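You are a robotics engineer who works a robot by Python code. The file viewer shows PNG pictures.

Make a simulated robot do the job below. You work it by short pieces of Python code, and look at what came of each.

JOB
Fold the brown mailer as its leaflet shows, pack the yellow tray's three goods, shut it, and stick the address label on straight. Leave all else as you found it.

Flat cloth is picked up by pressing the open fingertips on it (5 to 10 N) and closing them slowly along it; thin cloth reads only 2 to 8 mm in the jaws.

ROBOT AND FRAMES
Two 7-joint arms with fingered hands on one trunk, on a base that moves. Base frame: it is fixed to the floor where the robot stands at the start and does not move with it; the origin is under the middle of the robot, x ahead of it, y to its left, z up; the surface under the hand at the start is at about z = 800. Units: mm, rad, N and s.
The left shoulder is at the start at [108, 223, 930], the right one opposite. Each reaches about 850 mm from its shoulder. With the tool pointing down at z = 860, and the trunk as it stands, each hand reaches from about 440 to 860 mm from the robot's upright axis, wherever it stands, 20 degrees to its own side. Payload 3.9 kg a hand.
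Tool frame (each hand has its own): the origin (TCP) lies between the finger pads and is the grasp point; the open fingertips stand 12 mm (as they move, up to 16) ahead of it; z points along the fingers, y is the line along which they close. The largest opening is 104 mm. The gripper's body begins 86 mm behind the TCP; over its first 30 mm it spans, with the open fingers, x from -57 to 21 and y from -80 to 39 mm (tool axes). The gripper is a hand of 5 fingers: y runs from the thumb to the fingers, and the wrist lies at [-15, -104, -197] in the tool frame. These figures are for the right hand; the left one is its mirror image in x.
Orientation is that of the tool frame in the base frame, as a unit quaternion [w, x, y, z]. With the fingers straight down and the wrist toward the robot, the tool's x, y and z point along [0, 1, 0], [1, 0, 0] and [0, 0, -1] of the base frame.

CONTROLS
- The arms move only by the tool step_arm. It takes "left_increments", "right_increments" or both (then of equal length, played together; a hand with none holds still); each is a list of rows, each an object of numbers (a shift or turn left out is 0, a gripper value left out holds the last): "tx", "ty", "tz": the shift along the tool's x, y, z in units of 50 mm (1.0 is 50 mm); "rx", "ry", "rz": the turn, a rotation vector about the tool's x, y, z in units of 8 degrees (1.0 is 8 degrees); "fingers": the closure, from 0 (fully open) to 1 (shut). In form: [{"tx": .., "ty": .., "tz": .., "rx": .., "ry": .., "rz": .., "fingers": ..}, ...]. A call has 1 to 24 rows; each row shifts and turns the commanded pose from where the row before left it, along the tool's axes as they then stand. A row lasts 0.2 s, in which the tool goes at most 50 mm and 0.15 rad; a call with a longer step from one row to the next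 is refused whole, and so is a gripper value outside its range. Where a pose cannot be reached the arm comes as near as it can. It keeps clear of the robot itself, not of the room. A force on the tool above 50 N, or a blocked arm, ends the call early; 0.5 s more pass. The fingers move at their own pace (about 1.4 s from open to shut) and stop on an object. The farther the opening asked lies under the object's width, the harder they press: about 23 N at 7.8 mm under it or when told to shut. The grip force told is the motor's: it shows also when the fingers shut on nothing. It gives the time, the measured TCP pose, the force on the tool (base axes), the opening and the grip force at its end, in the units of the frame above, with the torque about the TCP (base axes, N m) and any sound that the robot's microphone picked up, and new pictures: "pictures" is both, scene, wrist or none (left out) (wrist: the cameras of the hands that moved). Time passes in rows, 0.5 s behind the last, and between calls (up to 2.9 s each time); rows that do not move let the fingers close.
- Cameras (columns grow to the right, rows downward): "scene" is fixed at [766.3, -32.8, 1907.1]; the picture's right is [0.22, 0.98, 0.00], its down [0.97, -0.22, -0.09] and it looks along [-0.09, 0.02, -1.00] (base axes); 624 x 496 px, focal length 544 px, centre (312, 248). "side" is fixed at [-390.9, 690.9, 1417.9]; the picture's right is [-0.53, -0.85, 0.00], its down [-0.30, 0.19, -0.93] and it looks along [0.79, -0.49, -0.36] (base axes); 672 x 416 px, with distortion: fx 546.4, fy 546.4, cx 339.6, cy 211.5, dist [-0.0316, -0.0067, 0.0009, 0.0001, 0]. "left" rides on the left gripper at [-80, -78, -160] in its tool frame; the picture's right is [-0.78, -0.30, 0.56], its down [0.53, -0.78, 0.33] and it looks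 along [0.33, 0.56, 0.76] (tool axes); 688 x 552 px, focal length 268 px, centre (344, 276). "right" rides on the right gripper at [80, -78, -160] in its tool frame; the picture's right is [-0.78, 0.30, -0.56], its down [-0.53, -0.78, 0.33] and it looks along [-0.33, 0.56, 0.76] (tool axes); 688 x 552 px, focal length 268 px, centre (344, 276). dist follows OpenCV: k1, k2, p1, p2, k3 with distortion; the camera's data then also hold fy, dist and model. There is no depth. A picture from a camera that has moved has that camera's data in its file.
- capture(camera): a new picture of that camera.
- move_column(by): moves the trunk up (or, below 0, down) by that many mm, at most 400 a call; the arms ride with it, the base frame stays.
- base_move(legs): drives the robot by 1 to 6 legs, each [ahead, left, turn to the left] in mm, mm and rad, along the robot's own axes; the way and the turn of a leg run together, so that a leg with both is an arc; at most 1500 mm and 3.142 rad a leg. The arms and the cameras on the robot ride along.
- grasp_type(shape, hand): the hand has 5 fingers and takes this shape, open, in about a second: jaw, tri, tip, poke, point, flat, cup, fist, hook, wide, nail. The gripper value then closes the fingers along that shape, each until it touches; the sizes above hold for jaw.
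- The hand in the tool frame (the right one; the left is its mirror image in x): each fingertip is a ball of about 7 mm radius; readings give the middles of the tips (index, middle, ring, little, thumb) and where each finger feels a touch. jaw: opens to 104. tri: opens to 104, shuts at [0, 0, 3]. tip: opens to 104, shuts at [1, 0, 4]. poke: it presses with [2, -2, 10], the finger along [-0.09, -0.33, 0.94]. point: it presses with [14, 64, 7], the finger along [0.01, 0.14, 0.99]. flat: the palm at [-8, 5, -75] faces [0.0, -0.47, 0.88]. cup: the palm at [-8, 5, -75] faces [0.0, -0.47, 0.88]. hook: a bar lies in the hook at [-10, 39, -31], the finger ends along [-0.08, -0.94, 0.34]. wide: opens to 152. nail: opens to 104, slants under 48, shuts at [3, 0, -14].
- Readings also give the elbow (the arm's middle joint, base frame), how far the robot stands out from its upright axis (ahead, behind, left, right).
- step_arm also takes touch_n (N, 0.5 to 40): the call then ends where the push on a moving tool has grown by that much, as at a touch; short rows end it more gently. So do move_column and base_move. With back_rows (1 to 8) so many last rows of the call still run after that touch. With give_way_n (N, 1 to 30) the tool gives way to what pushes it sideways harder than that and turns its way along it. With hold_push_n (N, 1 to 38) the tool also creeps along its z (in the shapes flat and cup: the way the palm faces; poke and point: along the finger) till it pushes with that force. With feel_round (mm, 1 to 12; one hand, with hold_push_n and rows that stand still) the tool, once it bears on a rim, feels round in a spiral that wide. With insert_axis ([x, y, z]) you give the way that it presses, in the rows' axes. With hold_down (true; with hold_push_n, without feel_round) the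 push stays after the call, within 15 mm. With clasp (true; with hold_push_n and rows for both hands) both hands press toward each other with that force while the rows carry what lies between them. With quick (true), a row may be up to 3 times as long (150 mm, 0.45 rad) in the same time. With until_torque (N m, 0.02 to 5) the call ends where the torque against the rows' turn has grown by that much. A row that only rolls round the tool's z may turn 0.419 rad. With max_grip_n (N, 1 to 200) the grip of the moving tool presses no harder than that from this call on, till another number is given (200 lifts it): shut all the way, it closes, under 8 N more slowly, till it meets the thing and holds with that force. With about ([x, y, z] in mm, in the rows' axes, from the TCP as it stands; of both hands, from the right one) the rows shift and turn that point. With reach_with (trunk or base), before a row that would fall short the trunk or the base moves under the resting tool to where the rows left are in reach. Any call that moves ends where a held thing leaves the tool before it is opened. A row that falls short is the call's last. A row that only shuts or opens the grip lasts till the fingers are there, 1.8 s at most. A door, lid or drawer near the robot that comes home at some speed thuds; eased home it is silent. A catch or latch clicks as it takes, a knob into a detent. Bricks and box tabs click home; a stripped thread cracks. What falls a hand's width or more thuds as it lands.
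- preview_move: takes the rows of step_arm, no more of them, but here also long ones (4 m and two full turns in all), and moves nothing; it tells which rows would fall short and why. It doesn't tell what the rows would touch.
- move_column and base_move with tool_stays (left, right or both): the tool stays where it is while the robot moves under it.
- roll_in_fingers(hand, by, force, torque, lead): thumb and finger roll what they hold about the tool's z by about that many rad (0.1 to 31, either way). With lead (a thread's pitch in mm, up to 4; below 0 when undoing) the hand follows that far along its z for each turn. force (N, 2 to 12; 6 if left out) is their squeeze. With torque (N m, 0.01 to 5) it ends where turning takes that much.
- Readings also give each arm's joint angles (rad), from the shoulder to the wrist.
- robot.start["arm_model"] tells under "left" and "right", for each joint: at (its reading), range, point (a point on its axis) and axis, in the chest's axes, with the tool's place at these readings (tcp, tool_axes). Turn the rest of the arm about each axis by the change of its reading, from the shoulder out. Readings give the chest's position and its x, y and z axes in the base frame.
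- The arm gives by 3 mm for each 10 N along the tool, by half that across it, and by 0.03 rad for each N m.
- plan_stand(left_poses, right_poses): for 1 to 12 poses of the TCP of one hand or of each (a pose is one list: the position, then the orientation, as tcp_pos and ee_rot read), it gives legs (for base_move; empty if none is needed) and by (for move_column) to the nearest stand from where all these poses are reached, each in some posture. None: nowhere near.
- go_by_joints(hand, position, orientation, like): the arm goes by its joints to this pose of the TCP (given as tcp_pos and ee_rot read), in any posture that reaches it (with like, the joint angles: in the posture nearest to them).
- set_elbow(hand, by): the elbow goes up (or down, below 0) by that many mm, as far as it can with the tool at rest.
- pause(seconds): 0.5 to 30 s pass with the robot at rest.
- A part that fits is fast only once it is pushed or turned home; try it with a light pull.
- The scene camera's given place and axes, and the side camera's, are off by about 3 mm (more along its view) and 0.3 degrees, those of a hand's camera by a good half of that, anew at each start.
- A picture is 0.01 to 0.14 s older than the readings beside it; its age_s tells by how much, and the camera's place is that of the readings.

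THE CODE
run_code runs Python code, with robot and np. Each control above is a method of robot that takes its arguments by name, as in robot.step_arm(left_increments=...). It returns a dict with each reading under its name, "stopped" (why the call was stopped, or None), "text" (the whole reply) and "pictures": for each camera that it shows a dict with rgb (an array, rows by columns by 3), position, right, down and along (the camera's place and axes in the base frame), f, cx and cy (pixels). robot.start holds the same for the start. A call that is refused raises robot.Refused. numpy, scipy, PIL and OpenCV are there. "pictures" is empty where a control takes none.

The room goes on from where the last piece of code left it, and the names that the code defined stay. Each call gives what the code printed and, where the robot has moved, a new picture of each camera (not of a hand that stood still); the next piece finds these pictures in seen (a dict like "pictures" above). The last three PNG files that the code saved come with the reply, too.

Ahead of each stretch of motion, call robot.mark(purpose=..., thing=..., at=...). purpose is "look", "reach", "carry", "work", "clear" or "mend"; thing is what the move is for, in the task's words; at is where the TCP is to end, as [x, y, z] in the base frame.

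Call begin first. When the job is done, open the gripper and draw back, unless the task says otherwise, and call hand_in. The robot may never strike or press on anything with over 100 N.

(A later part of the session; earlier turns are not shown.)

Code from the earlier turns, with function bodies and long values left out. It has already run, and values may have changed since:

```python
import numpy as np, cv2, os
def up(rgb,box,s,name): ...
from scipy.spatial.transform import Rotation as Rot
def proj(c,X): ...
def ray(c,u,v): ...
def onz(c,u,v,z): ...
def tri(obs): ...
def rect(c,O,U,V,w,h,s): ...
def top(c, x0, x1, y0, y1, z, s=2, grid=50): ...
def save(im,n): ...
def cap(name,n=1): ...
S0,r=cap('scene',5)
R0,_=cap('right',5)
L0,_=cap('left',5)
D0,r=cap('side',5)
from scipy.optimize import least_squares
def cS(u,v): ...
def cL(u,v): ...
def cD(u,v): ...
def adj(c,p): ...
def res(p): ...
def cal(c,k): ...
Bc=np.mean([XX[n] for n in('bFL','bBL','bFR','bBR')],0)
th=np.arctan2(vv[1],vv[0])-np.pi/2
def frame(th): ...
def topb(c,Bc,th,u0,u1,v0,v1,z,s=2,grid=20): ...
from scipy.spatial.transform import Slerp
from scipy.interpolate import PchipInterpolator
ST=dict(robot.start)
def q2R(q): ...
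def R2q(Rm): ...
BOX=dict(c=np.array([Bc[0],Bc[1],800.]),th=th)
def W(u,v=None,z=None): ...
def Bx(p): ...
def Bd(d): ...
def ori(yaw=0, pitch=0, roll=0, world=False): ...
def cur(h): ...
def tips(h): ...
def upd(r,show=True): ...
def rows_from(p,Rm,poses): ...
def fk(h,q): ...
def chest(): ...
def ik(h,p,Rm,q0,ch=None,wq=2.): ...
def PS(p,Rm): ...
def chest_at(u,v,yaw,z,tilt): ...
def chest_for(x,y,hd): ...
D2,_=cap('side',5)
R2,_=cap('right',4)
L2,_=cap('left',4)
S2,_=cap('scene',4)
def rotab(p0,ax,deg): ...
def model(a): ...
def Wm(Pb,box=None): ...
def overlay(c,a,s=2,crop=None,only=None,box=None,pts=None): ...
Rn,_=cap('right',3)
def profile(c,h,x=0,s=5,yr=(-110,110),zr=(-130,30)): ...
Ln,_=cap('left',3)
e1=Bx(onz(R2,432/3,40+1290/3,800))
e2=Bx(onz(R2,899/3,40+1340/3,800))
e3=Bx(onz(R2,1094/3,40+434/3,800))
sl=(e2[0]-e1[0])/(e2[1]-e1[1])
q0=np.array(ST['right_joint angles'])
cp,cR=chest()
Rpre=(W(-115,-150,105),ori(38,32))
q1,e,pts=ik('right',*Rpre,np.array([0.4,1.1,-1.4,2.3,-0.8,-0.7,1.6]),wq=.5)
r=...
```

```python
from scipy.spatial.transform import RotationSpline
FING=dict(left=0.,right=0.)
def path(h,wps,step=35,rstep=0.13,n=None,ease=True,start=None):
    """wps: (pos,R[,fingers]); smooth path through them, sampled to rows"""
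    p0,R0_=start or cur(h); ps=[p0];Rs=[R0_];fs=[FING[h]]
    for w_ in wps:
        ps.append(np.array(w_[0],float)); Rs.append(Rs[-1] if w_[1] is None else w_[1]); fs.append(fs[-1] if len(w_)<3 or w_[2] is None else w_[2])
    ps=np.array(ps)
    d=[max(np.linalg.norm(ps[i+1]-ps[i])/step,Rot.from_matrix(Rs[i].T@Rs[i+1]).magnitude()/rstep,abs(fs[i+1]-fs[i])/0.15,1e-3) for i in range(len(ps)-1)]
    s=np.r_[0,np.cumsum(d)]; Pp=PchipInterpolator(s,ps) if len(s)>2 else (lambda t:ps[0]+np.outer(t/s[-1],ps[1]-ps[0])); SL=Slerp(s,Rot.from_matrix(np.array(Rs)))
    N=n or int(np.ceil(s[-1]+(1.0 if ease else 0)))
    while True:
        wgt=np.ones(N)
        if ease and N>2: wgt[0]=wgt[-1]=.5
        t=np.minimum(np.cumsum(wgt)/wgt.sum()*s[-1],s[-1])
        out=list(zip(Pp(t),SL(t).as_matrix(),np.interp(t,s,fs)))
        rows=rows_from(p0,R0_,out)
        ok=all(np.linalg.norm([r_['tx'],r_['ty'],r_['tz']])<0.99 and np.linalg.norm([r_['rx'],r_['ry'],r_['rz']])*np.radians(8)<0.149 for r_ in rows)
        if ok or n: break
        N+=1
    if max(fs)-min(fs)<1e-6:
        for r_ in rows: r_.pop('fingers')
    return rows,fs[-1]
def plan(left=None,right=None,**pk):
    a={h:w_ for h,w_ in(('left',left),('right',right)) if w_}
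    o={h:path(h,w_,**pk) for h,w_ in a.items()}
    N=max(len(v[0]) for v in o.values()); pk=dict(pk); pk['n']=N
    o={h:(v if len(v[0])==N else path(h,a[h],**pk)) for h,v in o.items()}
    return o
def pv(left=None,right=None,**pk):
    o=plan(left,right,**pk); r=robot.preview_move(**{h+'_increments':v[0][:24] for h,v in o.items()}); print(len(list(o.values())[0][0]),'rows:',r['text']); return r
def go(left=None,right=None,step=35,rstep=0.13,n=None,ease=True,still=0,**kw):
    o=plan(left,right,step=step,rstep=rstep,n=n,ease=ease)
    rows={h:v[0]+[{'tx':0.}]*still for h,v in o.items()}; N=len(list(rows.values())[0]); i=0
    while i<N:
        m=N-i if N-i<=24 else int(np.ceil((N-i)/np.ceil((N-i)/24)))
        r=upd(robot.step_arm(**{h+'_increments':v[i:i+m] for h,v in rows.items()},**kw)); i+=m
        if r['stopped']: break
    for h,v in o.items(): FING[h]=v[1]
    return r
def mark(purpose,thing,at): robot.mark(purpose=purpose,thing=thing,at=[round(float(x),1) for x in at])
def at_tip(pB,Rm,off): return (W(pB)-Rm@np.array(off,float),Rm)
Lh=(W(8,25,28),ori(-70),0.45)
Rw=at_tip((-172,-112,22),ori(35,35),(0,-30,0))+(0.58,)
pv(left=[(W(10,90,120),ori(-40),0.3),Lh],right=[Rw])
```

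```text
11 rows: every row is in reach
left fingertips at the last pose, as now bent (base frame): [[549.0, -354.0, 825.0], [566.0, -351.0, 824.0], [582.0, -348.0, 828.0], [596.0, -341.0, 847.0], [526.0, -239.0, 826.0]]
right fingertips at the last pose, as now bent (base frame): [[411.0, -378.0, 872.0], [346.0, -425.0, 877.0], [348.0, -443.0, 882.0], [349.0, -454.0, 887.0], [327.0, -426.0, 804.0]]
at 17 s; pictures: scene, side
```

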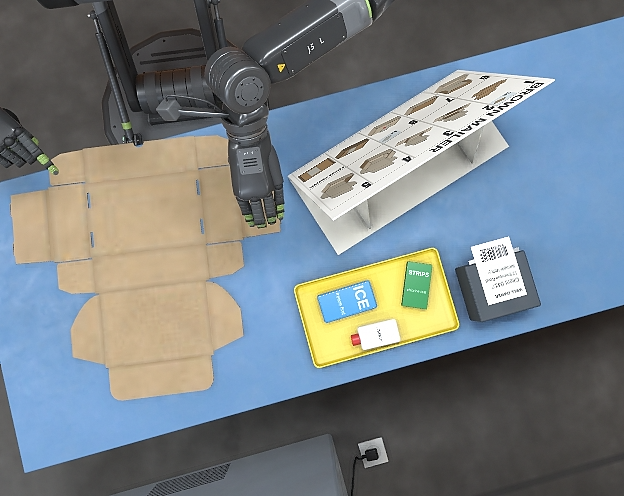

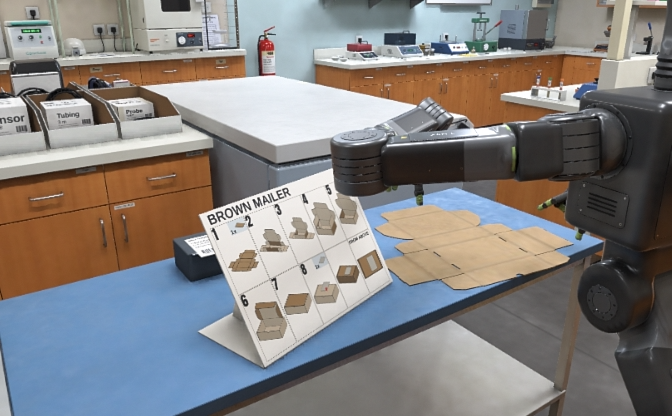

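```python
mark('reach','brown mailer front wall',Rw[0])
r=go(left=[(W(10,90,120),ori(-40),0.3),(W(8,25,24),ori(-70),0.45)],right=[Rw])
print(r['right_fingertips'],r['left_fingertips'])
Rn,_=cap('right',3);Ln,_=cap('left',3)
save(profile(Rn,'right'),'a.png'); up(Rn['rgb'],(270,230,430,400),7,'b.png')
```

```text
t 20.2 stopped: None
  l tcpB [ 7.  23.2 24.9] F [0.2 0.  0.6] w 57.4 gf 0.2 idx [ 13.5 -11.3  20.4] th [-4.8 57.4 21.8]
  r tcpB [-150.4  -98.8   42.2] F [0.6 0.3 0.6] w 41.1 gf 0.1 idx [-138.9  -89.6   69. ] th [-176.6 -116.1   37.5]
   | left joints allow a turn about the tool's z of: [2.793, -2.967]
   | right joints allow a turn about the tool's z of: [2.269, -1.571]
[[0.9, 27.4, -13.5], [-8.4, -4.0, -48.2], [-24.9, -7.3, -55.6], [-36.3, -8.1, -61.4], [1.0, -28.4, -14.2]] [[-5.6, 34.7, 4.4], [10.8, 35.7, 4.4], [27.2, 36.1, -0.1], [42.9, 38.8, -11.9], [0.5, -36.2, 3.2]]
at 20 s; pictures: scene, right, left, side, a.png, b.png
```

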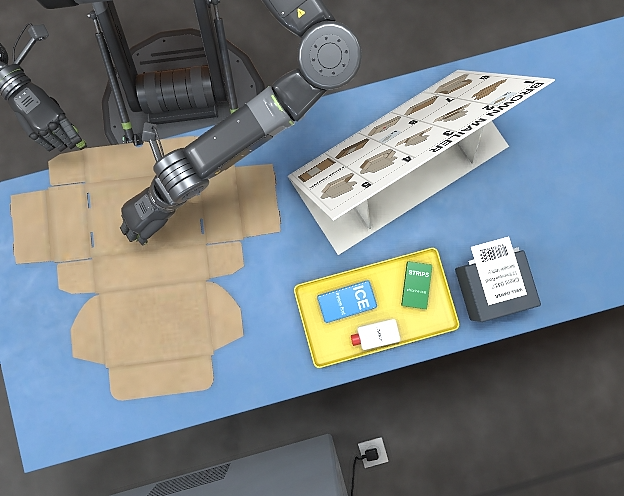

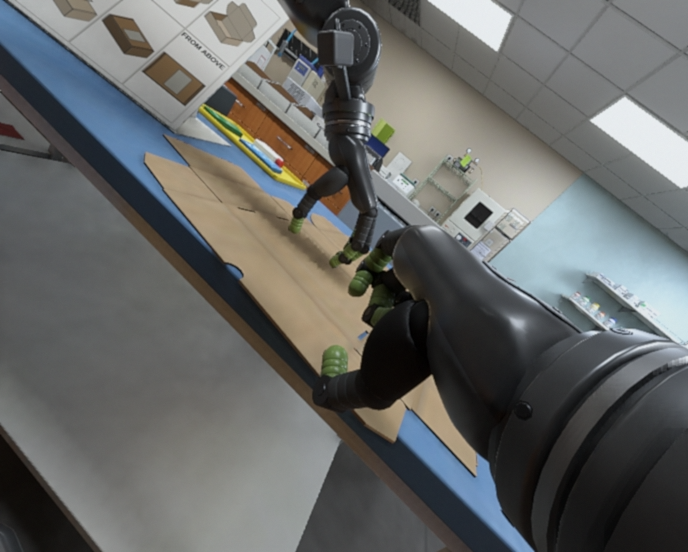

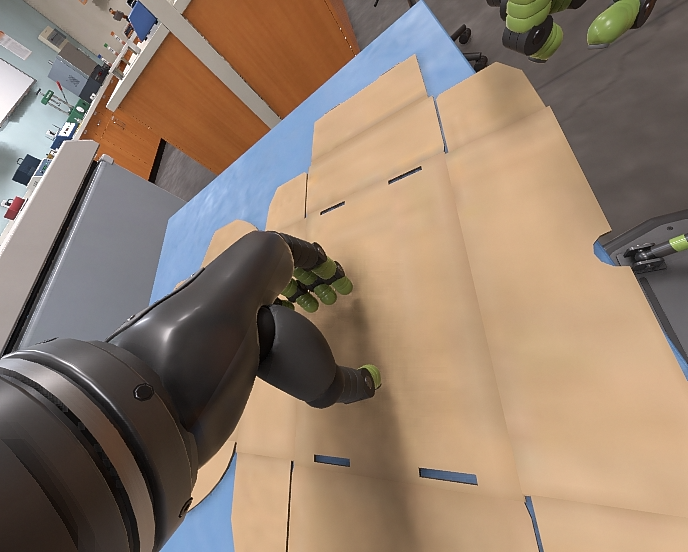

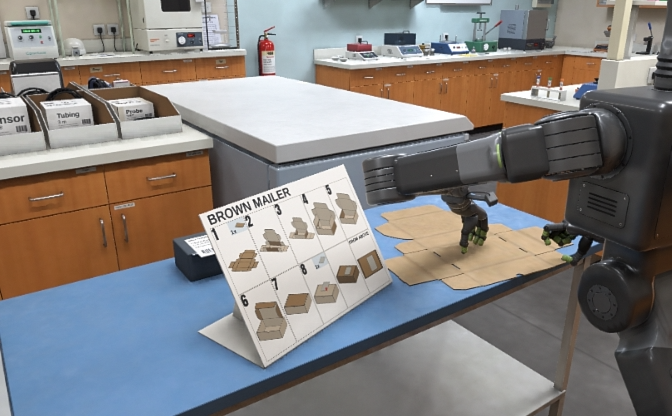

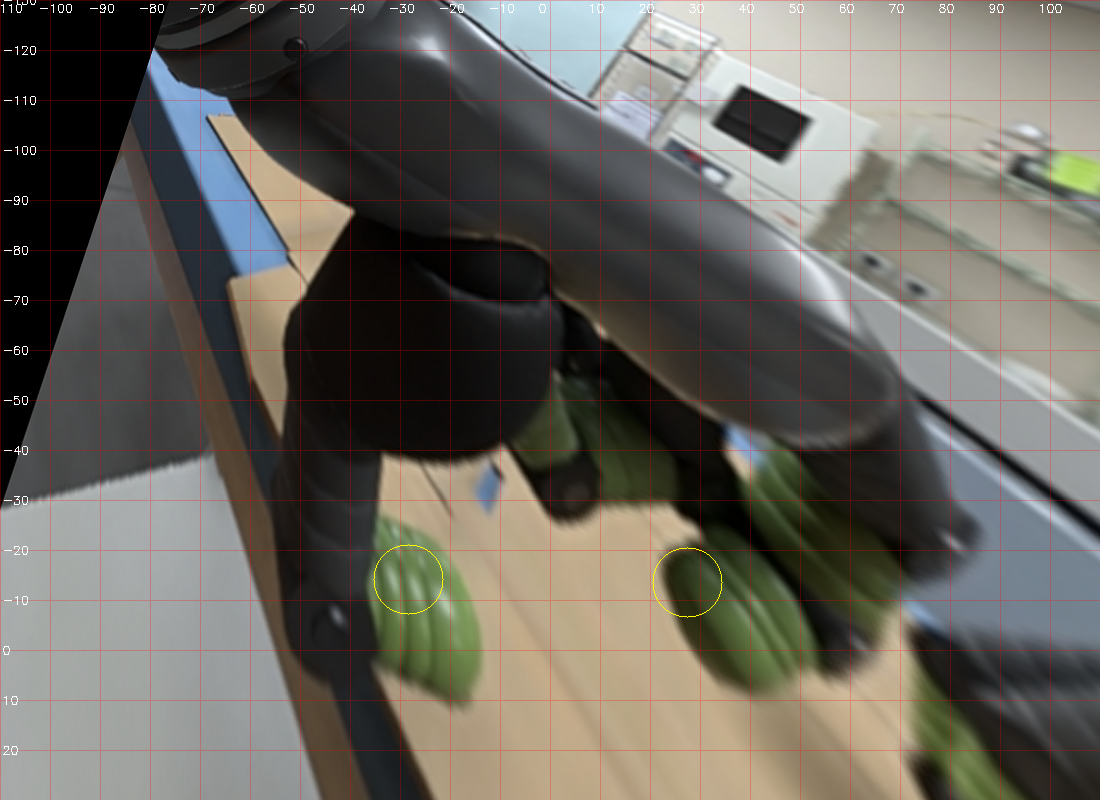

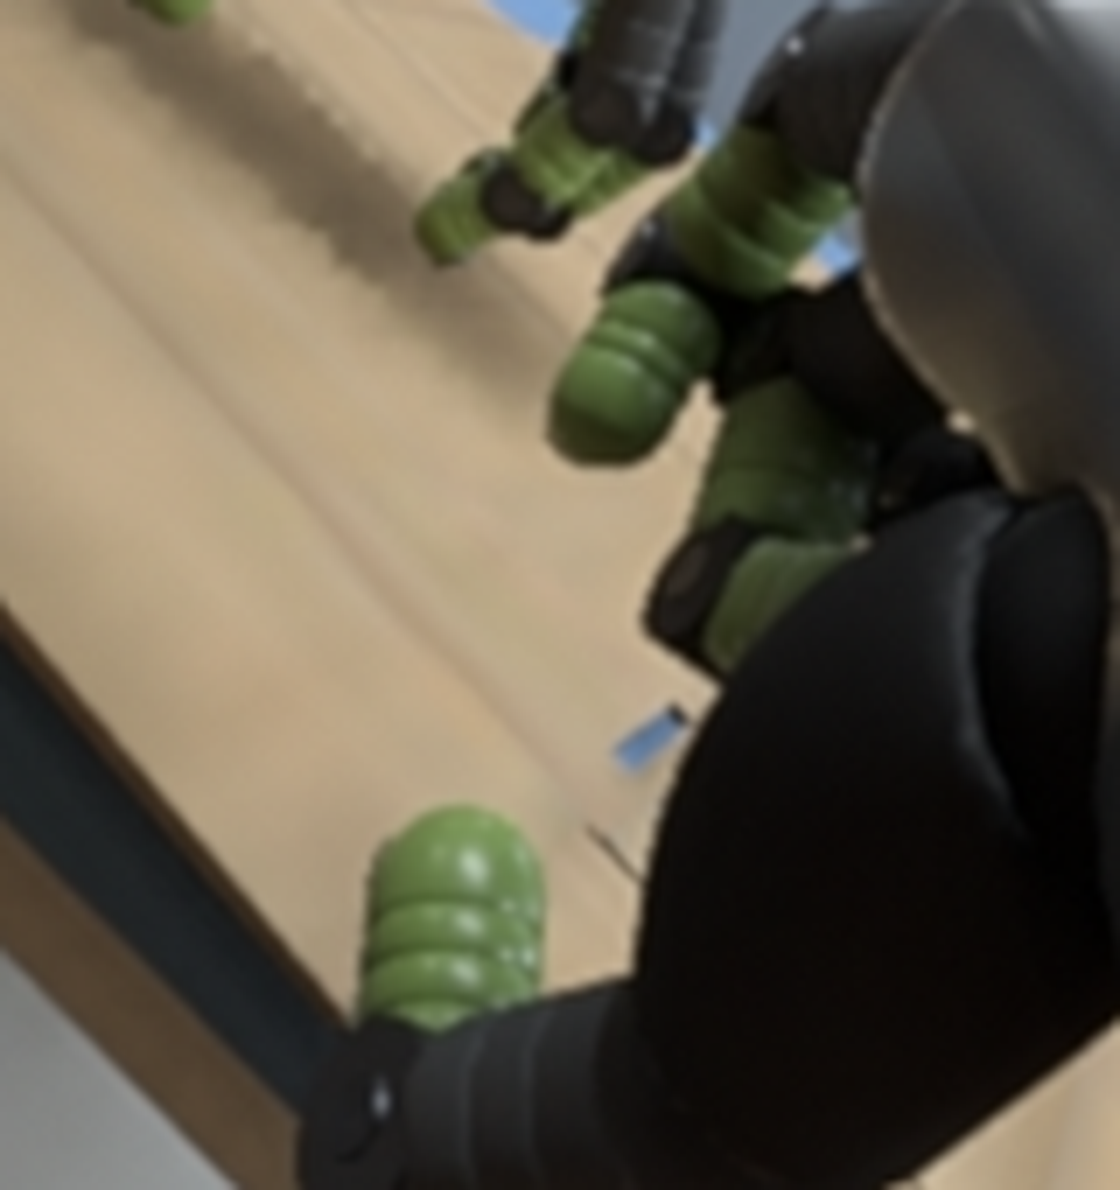

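```python
up(Ln['rgb'],(480,0,688,100),7,'a.png')
p,Rm=cur('left')
O=p+Rm@np.array([0,-170,-260]); im=rect(Rn,O,Rm[:,1],Rm[:,2],280,290,4).copy()
for y in range(-160,110,20): q=(y+170)*4; cv2.line(im,(q,0),(q,20),(255,0,0),1); cv2.putText(im,str(y),(q-12,32),0,0.4,(255,255,255),1)
for z in range(-260,30,20): q=(z+260)*4; cv2.line(im,(0,q),(20,q),(255,0,0),1); cv2.putText(im,str(z),(22,q+4),0,0.4,(255,255,255),1)
save(im,'b.png')
Dn,_=cap('side',3); up(Dn['rgb'],(520,200,620,280),10,'c.png')
```

```text
at 20 s; pictures: a.png, b.png, c.png
```

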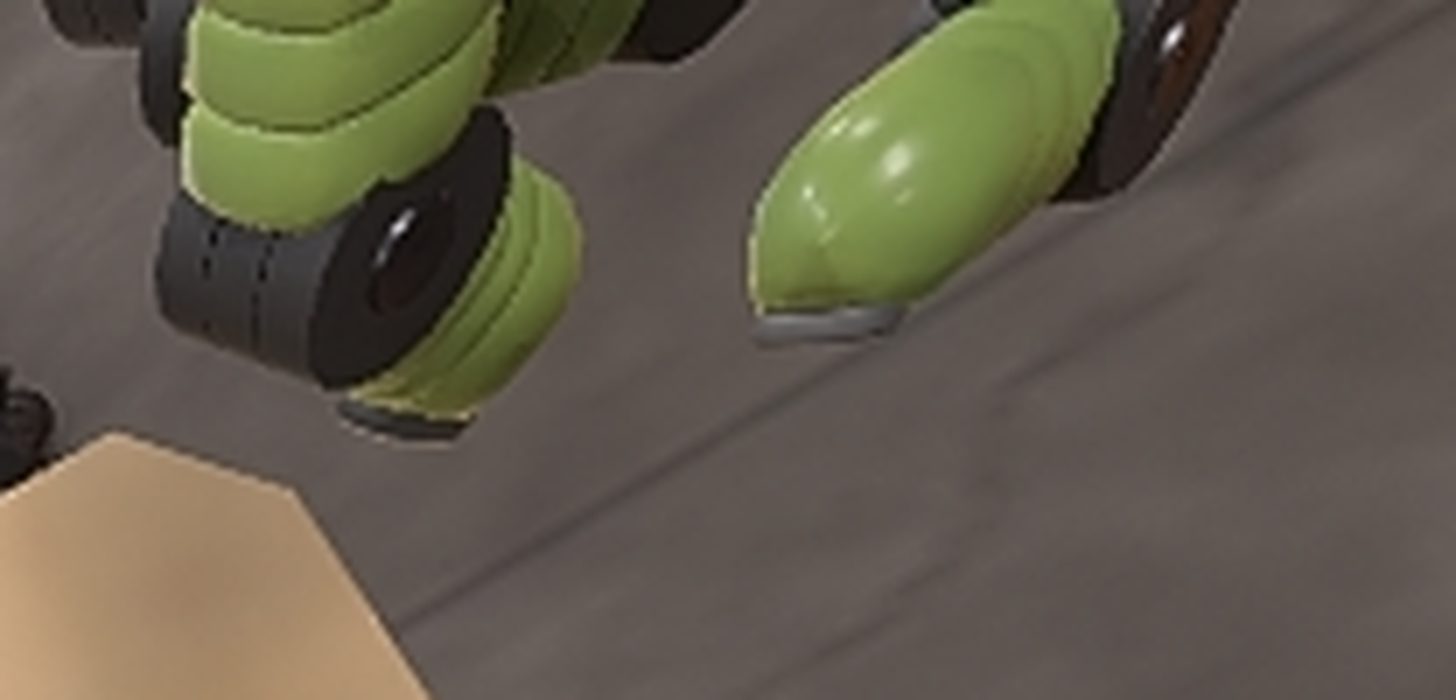

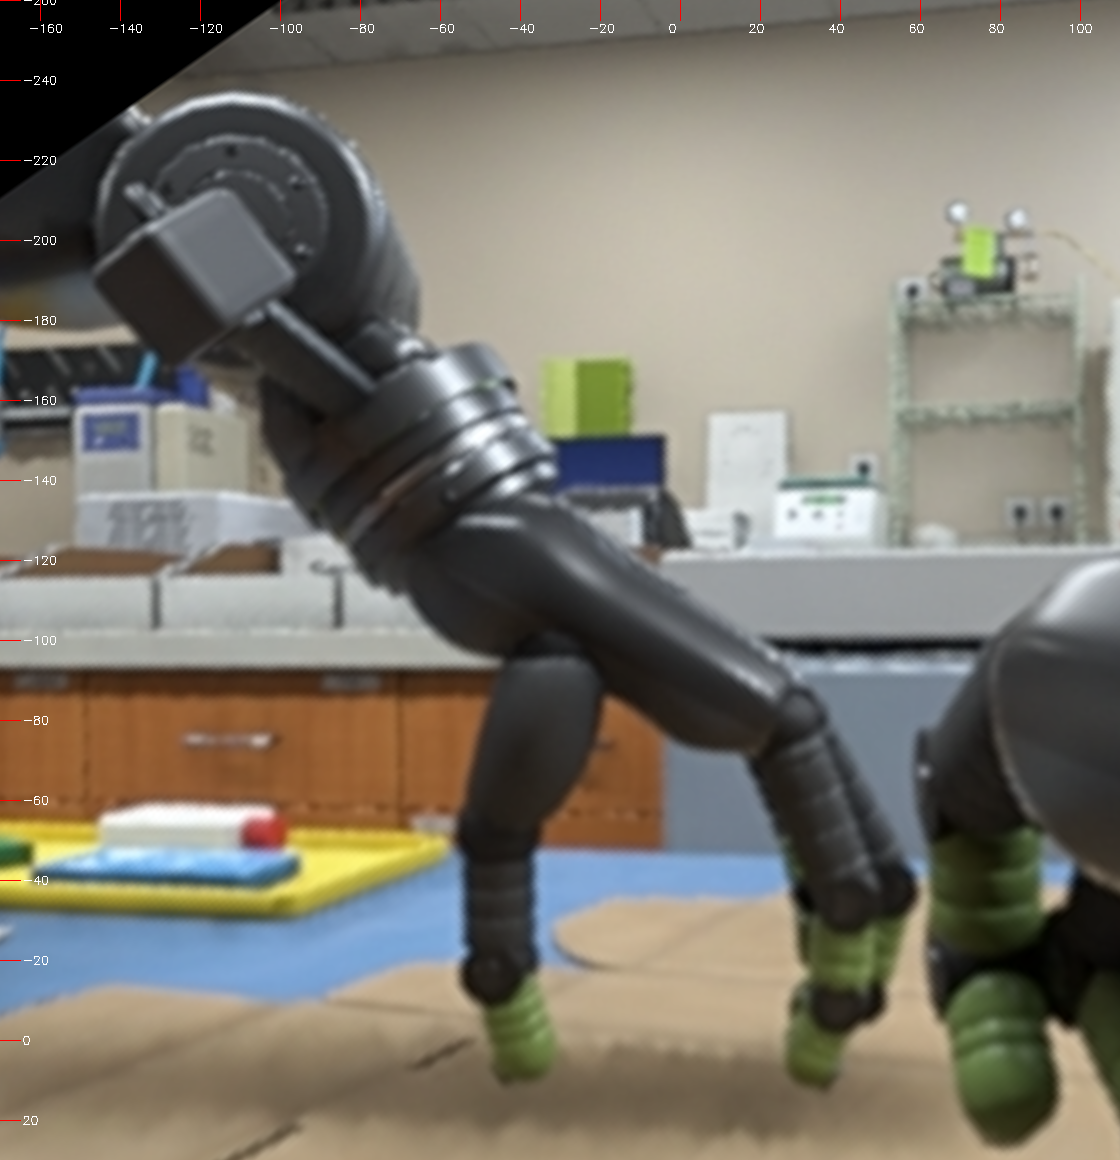

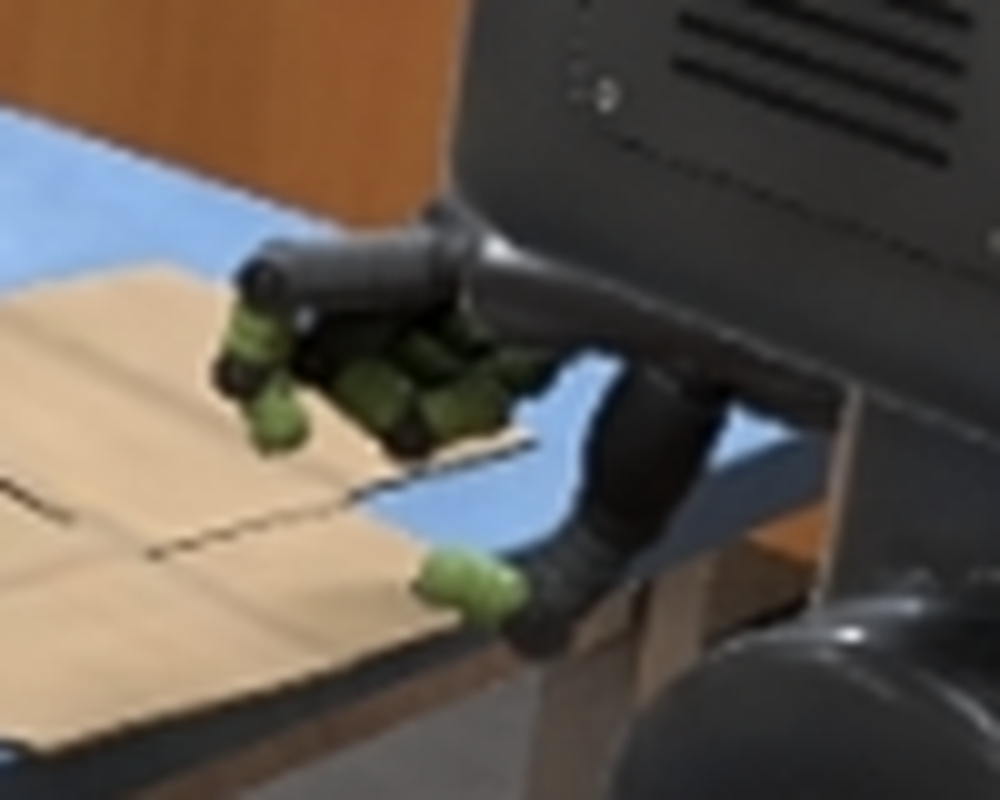

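```python
mark('work','brown mailer (hold the base down)',W(8,25,11))
r=upd(robot.step_arm(left_increments=[{'tz':0.18},{'tz':0.},{'tz':0.},{'tz':0.},{'tz':0.}],hold_push_n=12,hold_down=True))
print(Bx(tips('left')[0]),np.array([Bx(t) for t in tips('left')]).round(1))
```

```text
t 21.7 stopped: None
  l tcpB [ 7.4 22.9 13.9] F [-2.4  2.5 13.3] w 56.7 gf 0.0 idx [ 14.  -11.7   9.8] th [-5.7 57.4 10.5]
  r tcpB [-151.5  -97.7   41. ] F [-0.2  0.2 -0.3] w 43.0 gf 0.1 idx [-139.9  -87.1   69.3] th [-178.8 -114.7   35. ]
   | left_mean force: [-0.67, 1.9, 13.52]
   | left_still pressing with: 12
   | left_touch: [[-9.7, 36.5, 11.3], [7.6, 34.8, 11.7], -, -, [-4.0, -40.8, 11.7]]
   | right_mean force: [0.3, -0.02, -0.02]
   | left joints allow a turn about the tool's z of: [2.793, -2.094]
[ 13.95655777 -11.71637169   9.77624997] [[ 14.  -11.7   9.8]
 [ 30.   -5.9   9.6]
 [ 45.3  -1.9  14.4]
 [ 60.9   1.   26.3]
 [ -5.7  57.4  10.5]]
at 22 s; pictures: scene, left, side
```

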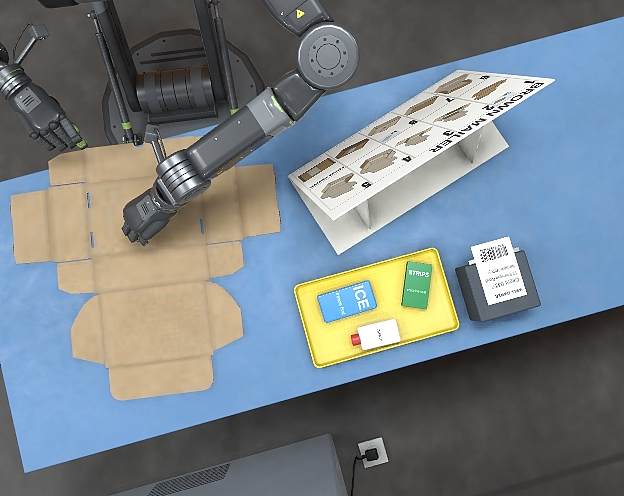

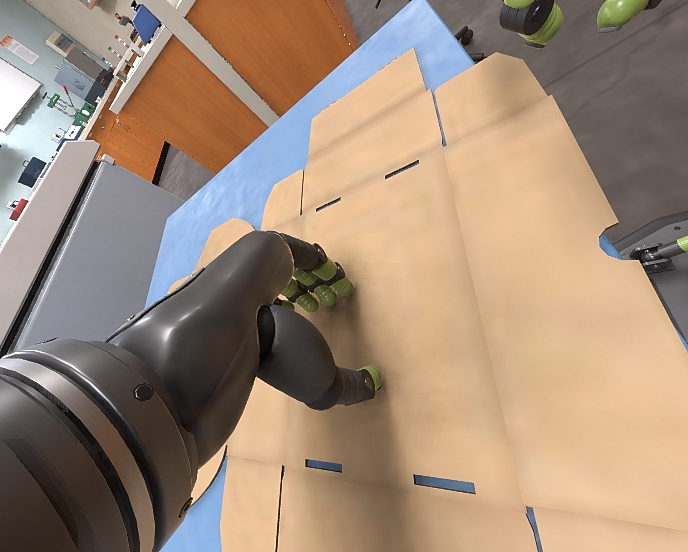

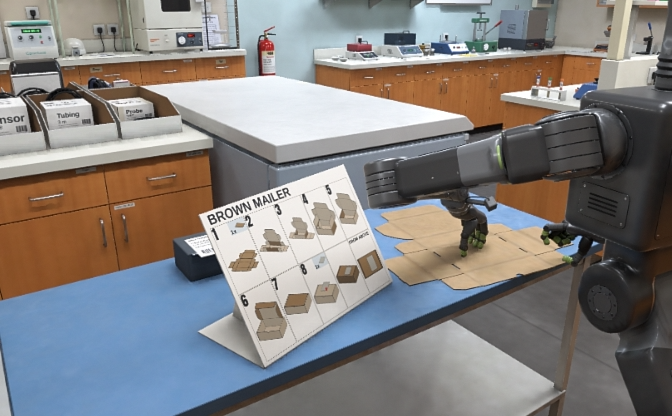

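```python
def tipoff(h,i): return np.array(ST[h+'_fingertips'][i],float)
To=tipoff('right',4); print(To); Rf=ori(35,35)
def arcF(deg,r,v=-93,off=9.5):
    a=np.radians(deg); return (-76.5-r*np.cos(a)-off*np.sin(a),v,1+r*np.sin(a)-off*np.cos(a))
mark('reach','brown mailer front wall',at_tip((-143,-94,-11),Rf,To)[0])
r=go(right=[at_tip((-168,-110,-8),Rf,To),at_tip((-143,-94,-11),Rf,To)],step=18)
Rn,_=cap('right',2); save(overlay(Rn,{},2.5,(100,120,500,500),pts=tips('right')[[0,4]]),'a.png')
```

```text
[  2.  -29.7 -13.6]
t 24.3 stopped: None
  l tcpB [ 6.8 22.  14.5] F [-0.   0.1 10.2] w 51.6 gf 1.4 idx [ 12.7 -11.1  10.4] th [-5.3 52.1 11.3]
  r tcpB [-115.1  -78.4   -5.6] F [-2.2  0.7  1.2] w 44.0 gf 0.2 idx [-103.5  -68.    22.7] th [-143.7  -95.1  -10.8]
   | left_still pressing with: 12
   | left_touch: [[-8.8, 35.2, 11.6], [7.2, 32.5, 12.5], -, -, [-4.0, -35.9, 12.4]]
   | right_touch: [-, -, -, -, [-1.8, -24.8, -7.0]]
   | right joints allow a turn about the tool's z of: [2.269, -1.92]
at 24 s; pictures: scene, right, left, side, a.png
```

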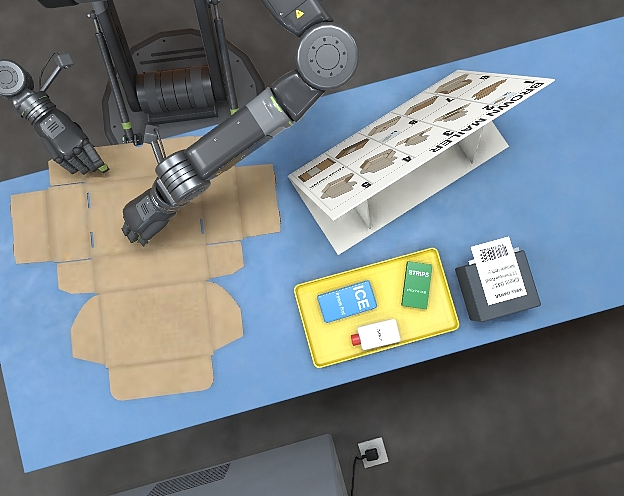

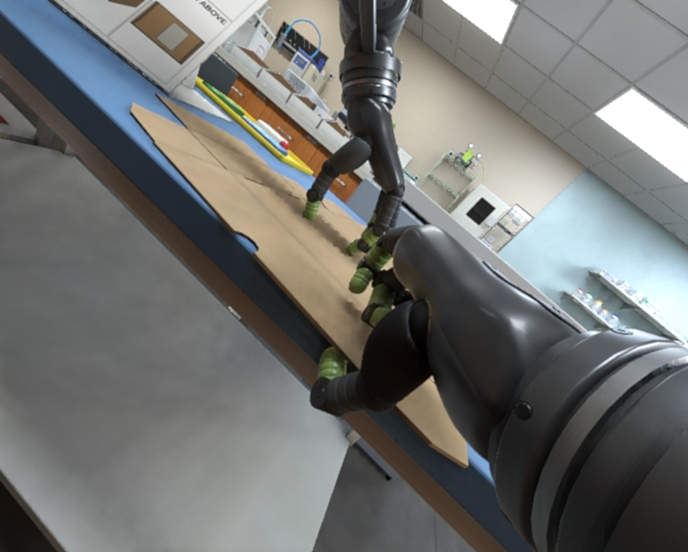

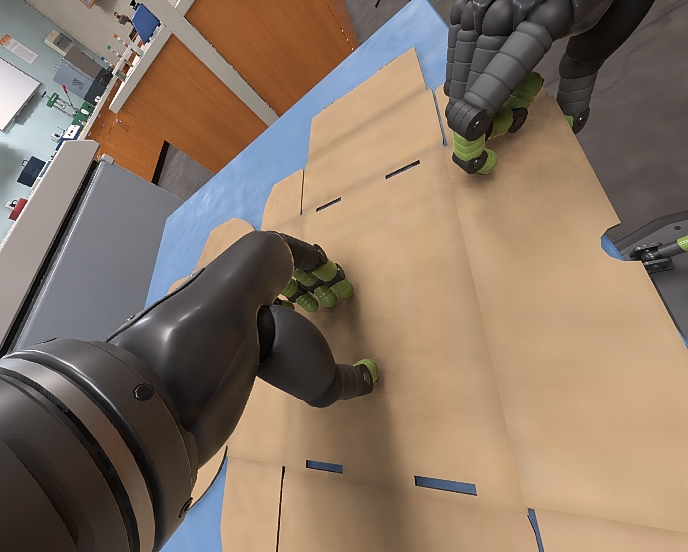

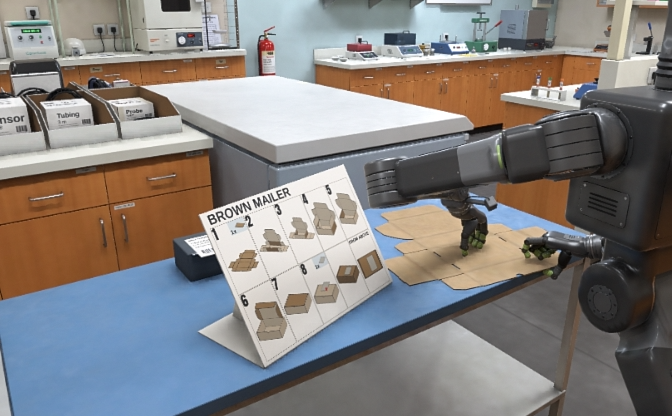

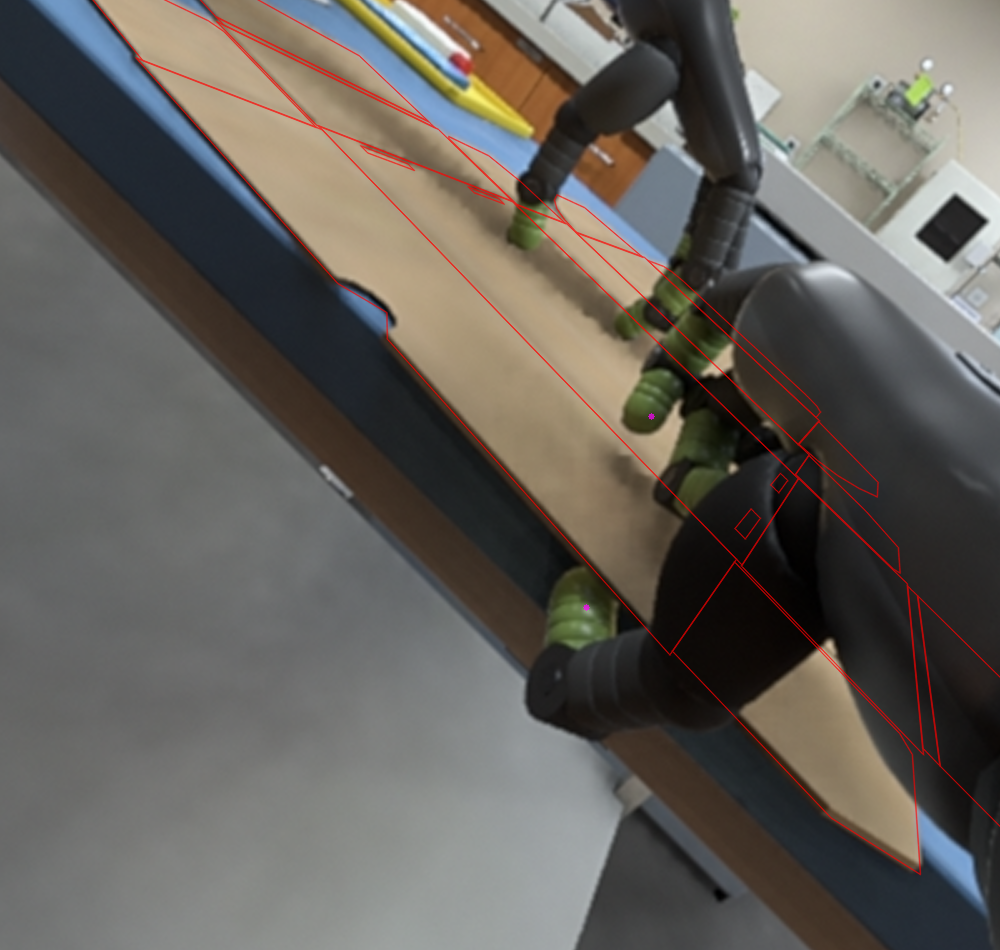

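```python
wps=[at_tip(arcF(d,r_),Rf,To) for d,r_ in((3,67.5),(12,66),(25,63),(40,61),(55,60),(70,60),(85,60),(100,60),(110,60),(120,60))]
mark('work','brown mailer front wall',wps[-1][0])
r=go(right=wps,step=10,still=4)
Rn,_=cap('right',2);Ln,_=cap('left',2); save(overlay(Ln,dict(F=120),2,(200,0,688,552),only=('F','eFL','eFR','base')),'a.png')
```

```text
t 28.2 stopped: None
  l tcpB [ 8.7 21.  15. ] F [ 2.7  0.5 11.6] w 55.4 gf 0.4 idx [ 15.6 -13.2  10.6] th [-0.6 54.9 11.5]
  r tcpB [-29.6 -75.1  65.4] F [-3.3 -0.4  0.6] w 44.2 gf 0.0 idx [-18.  -64.4  93.6] th [-57.  -93.9  60.3]
   | left_mean force: [2.83, -0.08, 11.77]
   | left_still pressing with: 12
   | left_touch: [[-9.3, 37.0, 11.3], -, -, -, [-0.8, -39.5, 11.7]]
   | right_mean force: [-4.04, 0.14, 0.18]
   | right_touch: [-, -, -, -, [-1.7, -25.3, -7.2]]
   | right joints allow a turn about the tool's z of: [2.269, -5.061]
at 28 s; pictures: scene, right, left, side, a.png
```

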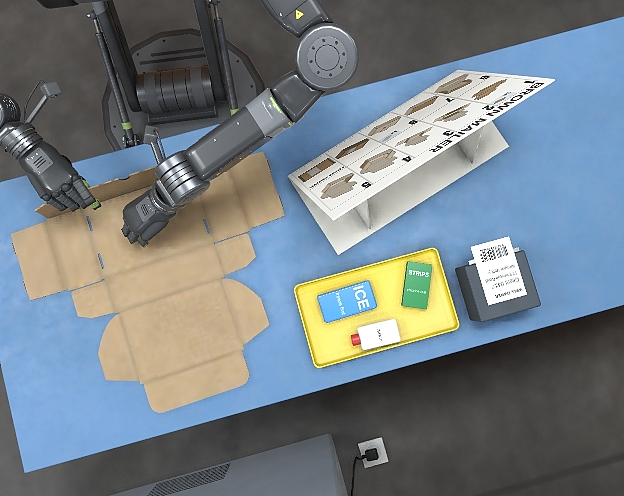

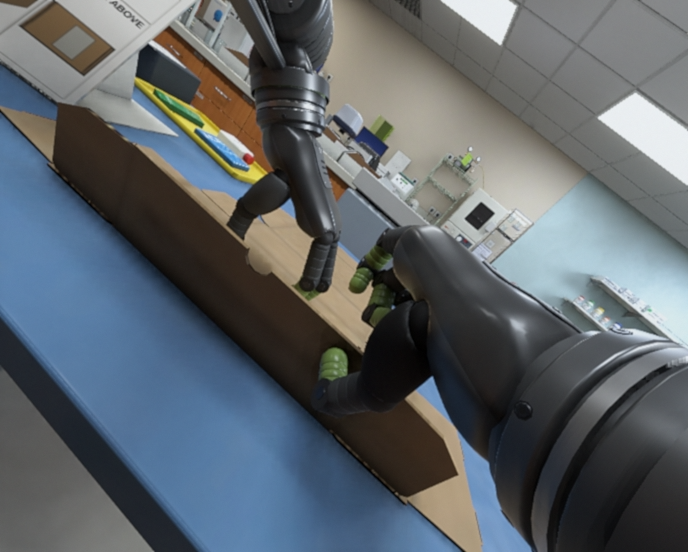

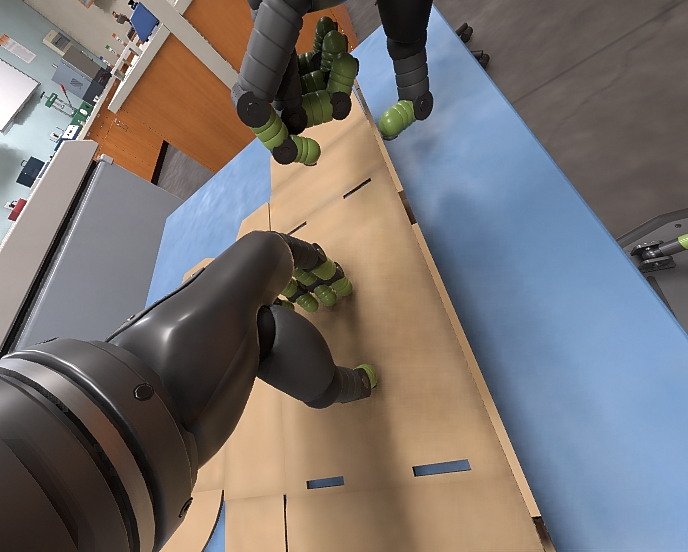

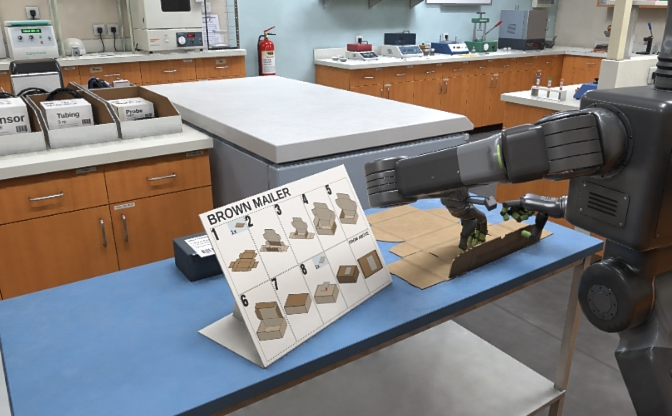

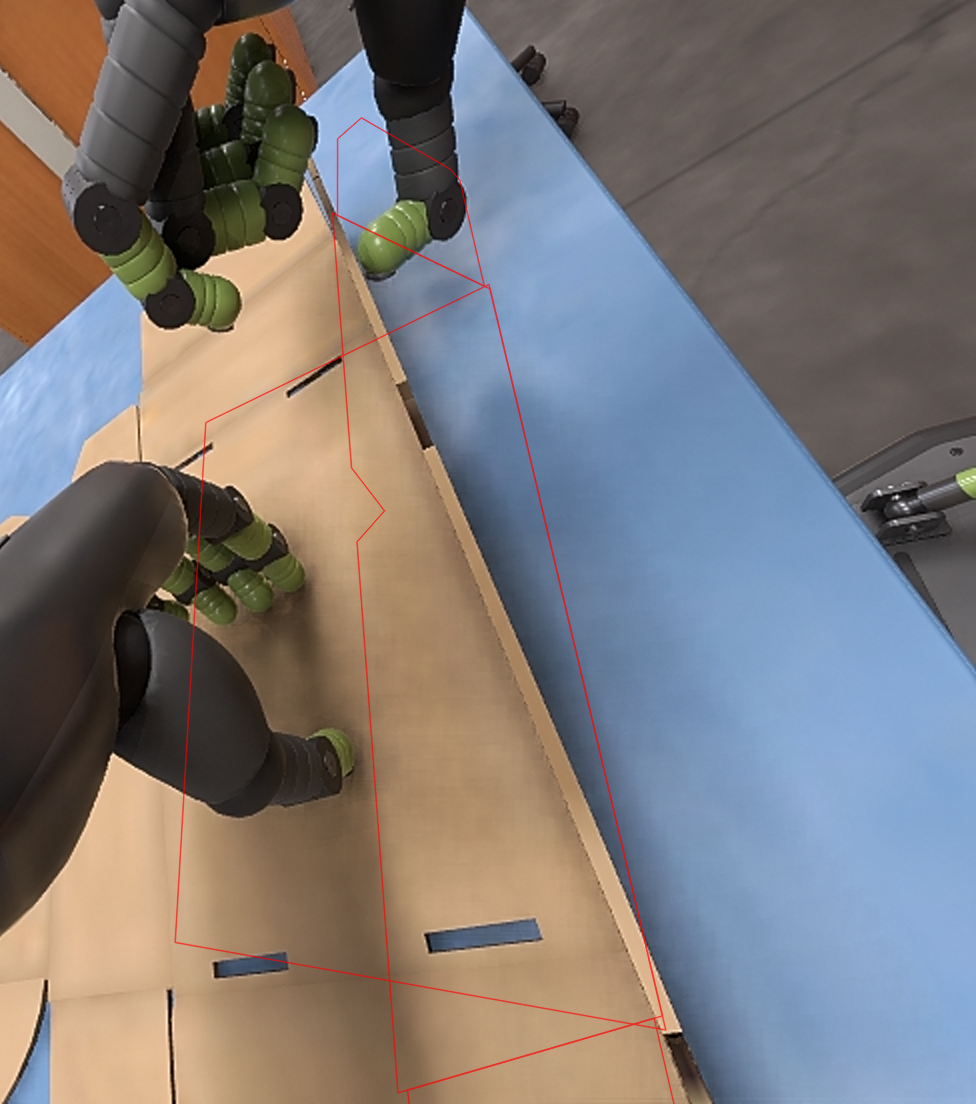

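```python
from scipy.ndimage import map_coordinates, gaussian_filter
def adjc(c,p):  # error in the camera's own axes
    c=dict(c); A=np.array([c['right'],c['down'],c['along']]).T; A2=A@Rot.from_rotvec(p[3:]).as_matrix()
    c['position']=c['position']+A@p[:3]; c['right'],c['down'],c['along']=A2.T; return c
def brownness(rgb):
    f=rgb.astype(float); return (f[...,0]-f[...,2])/(f.sum(-1)+30)
def edge_samples(a,only=None,ds=7):
    out=[]
    for k,Pb in model(a)[0].items():
        if k.startswith('slot') or (only is not None and k not in only): continue
        n=len(Pb)
        for i in range(n):
            Ln_=np.linalg.norm(Pb[(i+1)%n]-Pb[i]); m=int(Ln_/ds)
            for t in (np.arange(m)+.5)/max(m,1): out.append((k,i,(i+1)%n,t))
    return out
def spts(sm,a,box):
    M=model(a)[0]; A=np.array([M[k][i] for k,i,j,t in sm]);B=np.array([M[k][j] for k,i,j,t in sm]);t=np.array([s[3] for s in sm])[:,None]
    X=A+(B-A)*t; d=B-A; d/=np.linalg.norm(d,axis=1)[:,None]; return Wm(X,box),Wm(X+d,box)
def find_edges(c,sm,a,box,rng):
    X,X2=spts(sm,a,box); p=proj(c,X); d=proj(c,X2)-p; nrm=np.c_[-d[:,1],d[:,0]]; nrm/=np.linalg.norm(nrm,axis=1)[:,None]+1e-9
    br=gaussian_filter(brownness(c['rgb']),0.6); H,Wd=br.shape; ts=np.arange(-rng-3,rng+3.01,.25)
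    q=p[:,None]+ts[None,:,None]*nrm[:,None]; v=map_coordinates(br,[q[...,1]-.5,q[...,0]-.5],order=1,mode='nearest')
    ok=((X-c['position'])@c['along']>20)&(p[:,0]>5)&(p[:,0]<Wd-5)&(p[:,1]>5)&(p[:,1]<H-5); idx=[];tg=[]
    for i in np.where(ok)[0]:
        best=None
        for j in np.where(np.diff(np.sign(v[i]+0.02))!=0)[0]:
            if j<12 or j>=len(ts)-13: continue
            lo,hi=sorted((v[i,j-11],v[i,j+12]))
            if lo<-0.09 and hi>0.06:
                mid=(lo+hi)/2; seg=v[i,j-11:j+13]-mid; jj=np.where(np.diff(np.sign(seg))!=0)[0][0]; t=ts[j-11+jj]+.25*seg[jj]/(seg[jj]-seg[jj+1])
                if best is None or abs(t)<abs(best): best=t
        if best is not None: idx.append(i);tg.append(p[i]+best*nrm[i])
    return np.array(idx,int),np.array(tg).reshape(-1,2),nrm[idx]
OUT=('F','tuck','eFL','eFR','eBL','eBR','wL','wR','iL','iR')
sets=[('scene',S0),('scene',S2),('side',D0),('side',D2),('right',R0),('right',R2),('left',L0),('left',L2)]
ck=['scene','side','right','left']; sg=np.array([[3]*3+[.005]*3,[3]*3+[.005]*3,[1.7]*3+[.003]*3,[1.7]*3+[.003]*3]); sg[:2,2]=5
sm=edge_samples({},OUT); x=np.zeros(27); B0=dict(c=np.array([Bc[0],Bc[1],800.4]),th=th)
def bx(x,B0): return dict(c=B0['c']+[x[0],x[1],0],th=B0['th']+x[2])
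for rng in(5,3,2,2):
    E=[find_edges(adjc(c,x[3+6*ck.index(k):9+6*ck.index(k)]),sm,{},bx(x,B0),rng) for k,c in sets]
    def f(x):
        X=spts(sm,{},bx(x,B0))[0]; r=[]
        for (k,c),(i,tg,nr) in zip(sets,E):
            if len(i): r.append(((proj(adjc(c,x[3+6*ck.index(k):9+6*ck.index(k)]),X[i])-tg)*nr).sum(1)/1.5)
        return np.r_[np.concatenate(r),(x[3:].reshape(4,6)/sg).ravel()]
    so=least_squares(f,x,loss='soft_l1',x_scale=np.r_[1,1,.003,sg.ravel()]); x=so.x
print([len(e[0]) for e in E],np.sqrt(np.mean(so.fun**2))*1.5,x[:3]); print((x[3:].reshape(4,6)*[1,1,1,57.3,57.3,57.3]).round(2))
CC={k:x[3+6*i:9+6*i] for i,k in enumerate(ck)}
def shot(k,n=2): return adjc(cap(k,n)[0],CC[k])
def fitbox(cams,a,only,free=(),rngs=(12,8,5,3,2),box=None,pose=True):
    box=dict(box or BOX); a=dict(a); sm=edge_samples(a,only)
    for rng in rngs:
        E=[find_edges(c,sm,a,box,rng) for c in cams]
        def un(x):
            b=bx(x,box) if pose else box; aa=dict(a)
            for n_,d in zip(free,x[3:]): aa[n_]=a.get(n_,0)+d
            return aa,b
        def f(x):
            X=spts(sm,*un(x))[0]
            return np.concatenate([((proj(c,X[i])-tg)*nr).sum(1) for c,(i,tg,nr) in zip(cams,E) if len(i)]+[x*np.r_[.02,.02,2,[.02]*len(free)]])
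        so=least_squares(f,np.zeros(3+len(free)),loss='cauchy',f_scale=max(rng/4,.7),x_scale=np.r_[1,1,.005,[1]*len(free)]); a,box=un(so.x)
    print('fit n',[len(e[0]) for e in E],'med',np.median(abs(so.fun)).round(2),box['c'].round(1),round(np.degrees(box['th']),2),{k:round(v,1) for k,v in a.items()})
    return a,box
BOX['c']=np.array([Bc[0]+x[0],Bc[1]+x[1],800.4]); BOX['th']=th+x[2]; BOX0=dict(BOX)
Sx,Dx,Rx,Lx=[shot(k) for k in ck]
g=dict(c=BOX['c']+[14,0,0],th=BOX['th']+np.radians(11))
A,b=fitbox([Sx],dict(F=90),OUT[1:2]+OUT[4:],box=g,rngs=(20,14,8,5,3))
A,b=fitbox([Sx,Dx,Rx,Lx],A,OUT,free=('F',),box=b,rngs=(6,4,3,2))
save(overlay(Sx,A,3,(0,120,320,430),box=b),'a.png'); save(overlay(Lx,A,2,(200,0,688,552),box=b),'b.png'); save(overlay(Rx,A,2,(0,50,520,552),box=b),'c.png')
```

```text
[232, 202, 150, 202, 161, 159, 56, 166] 0.4230139018966091 [-2.45263753e+00  3.98448868e-01 -7.82711664e-04]
[[-1.46  0.22  5.82  0.07  0.46  0.03]
 [ 1.65 -0.08  1.98  0.04 -0.14 -0.02]
 [-2.28  0.8  -1.47 -0.02  0.15 -0.06]
 [ 1.43  0.29 -2.55  0.19 -0.01  0.06]]
fit n [200] med 0.16 [ 551.7 -318.   800.4] 5.92 {'F': 90}
fit n [227, 155, 114, 86] med 0.34 [ 551.  -318.3  800.4] 5.97 {'F': np.float64(80.9)}
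at 28 s; pictures: a.png, b.png, c.png
```

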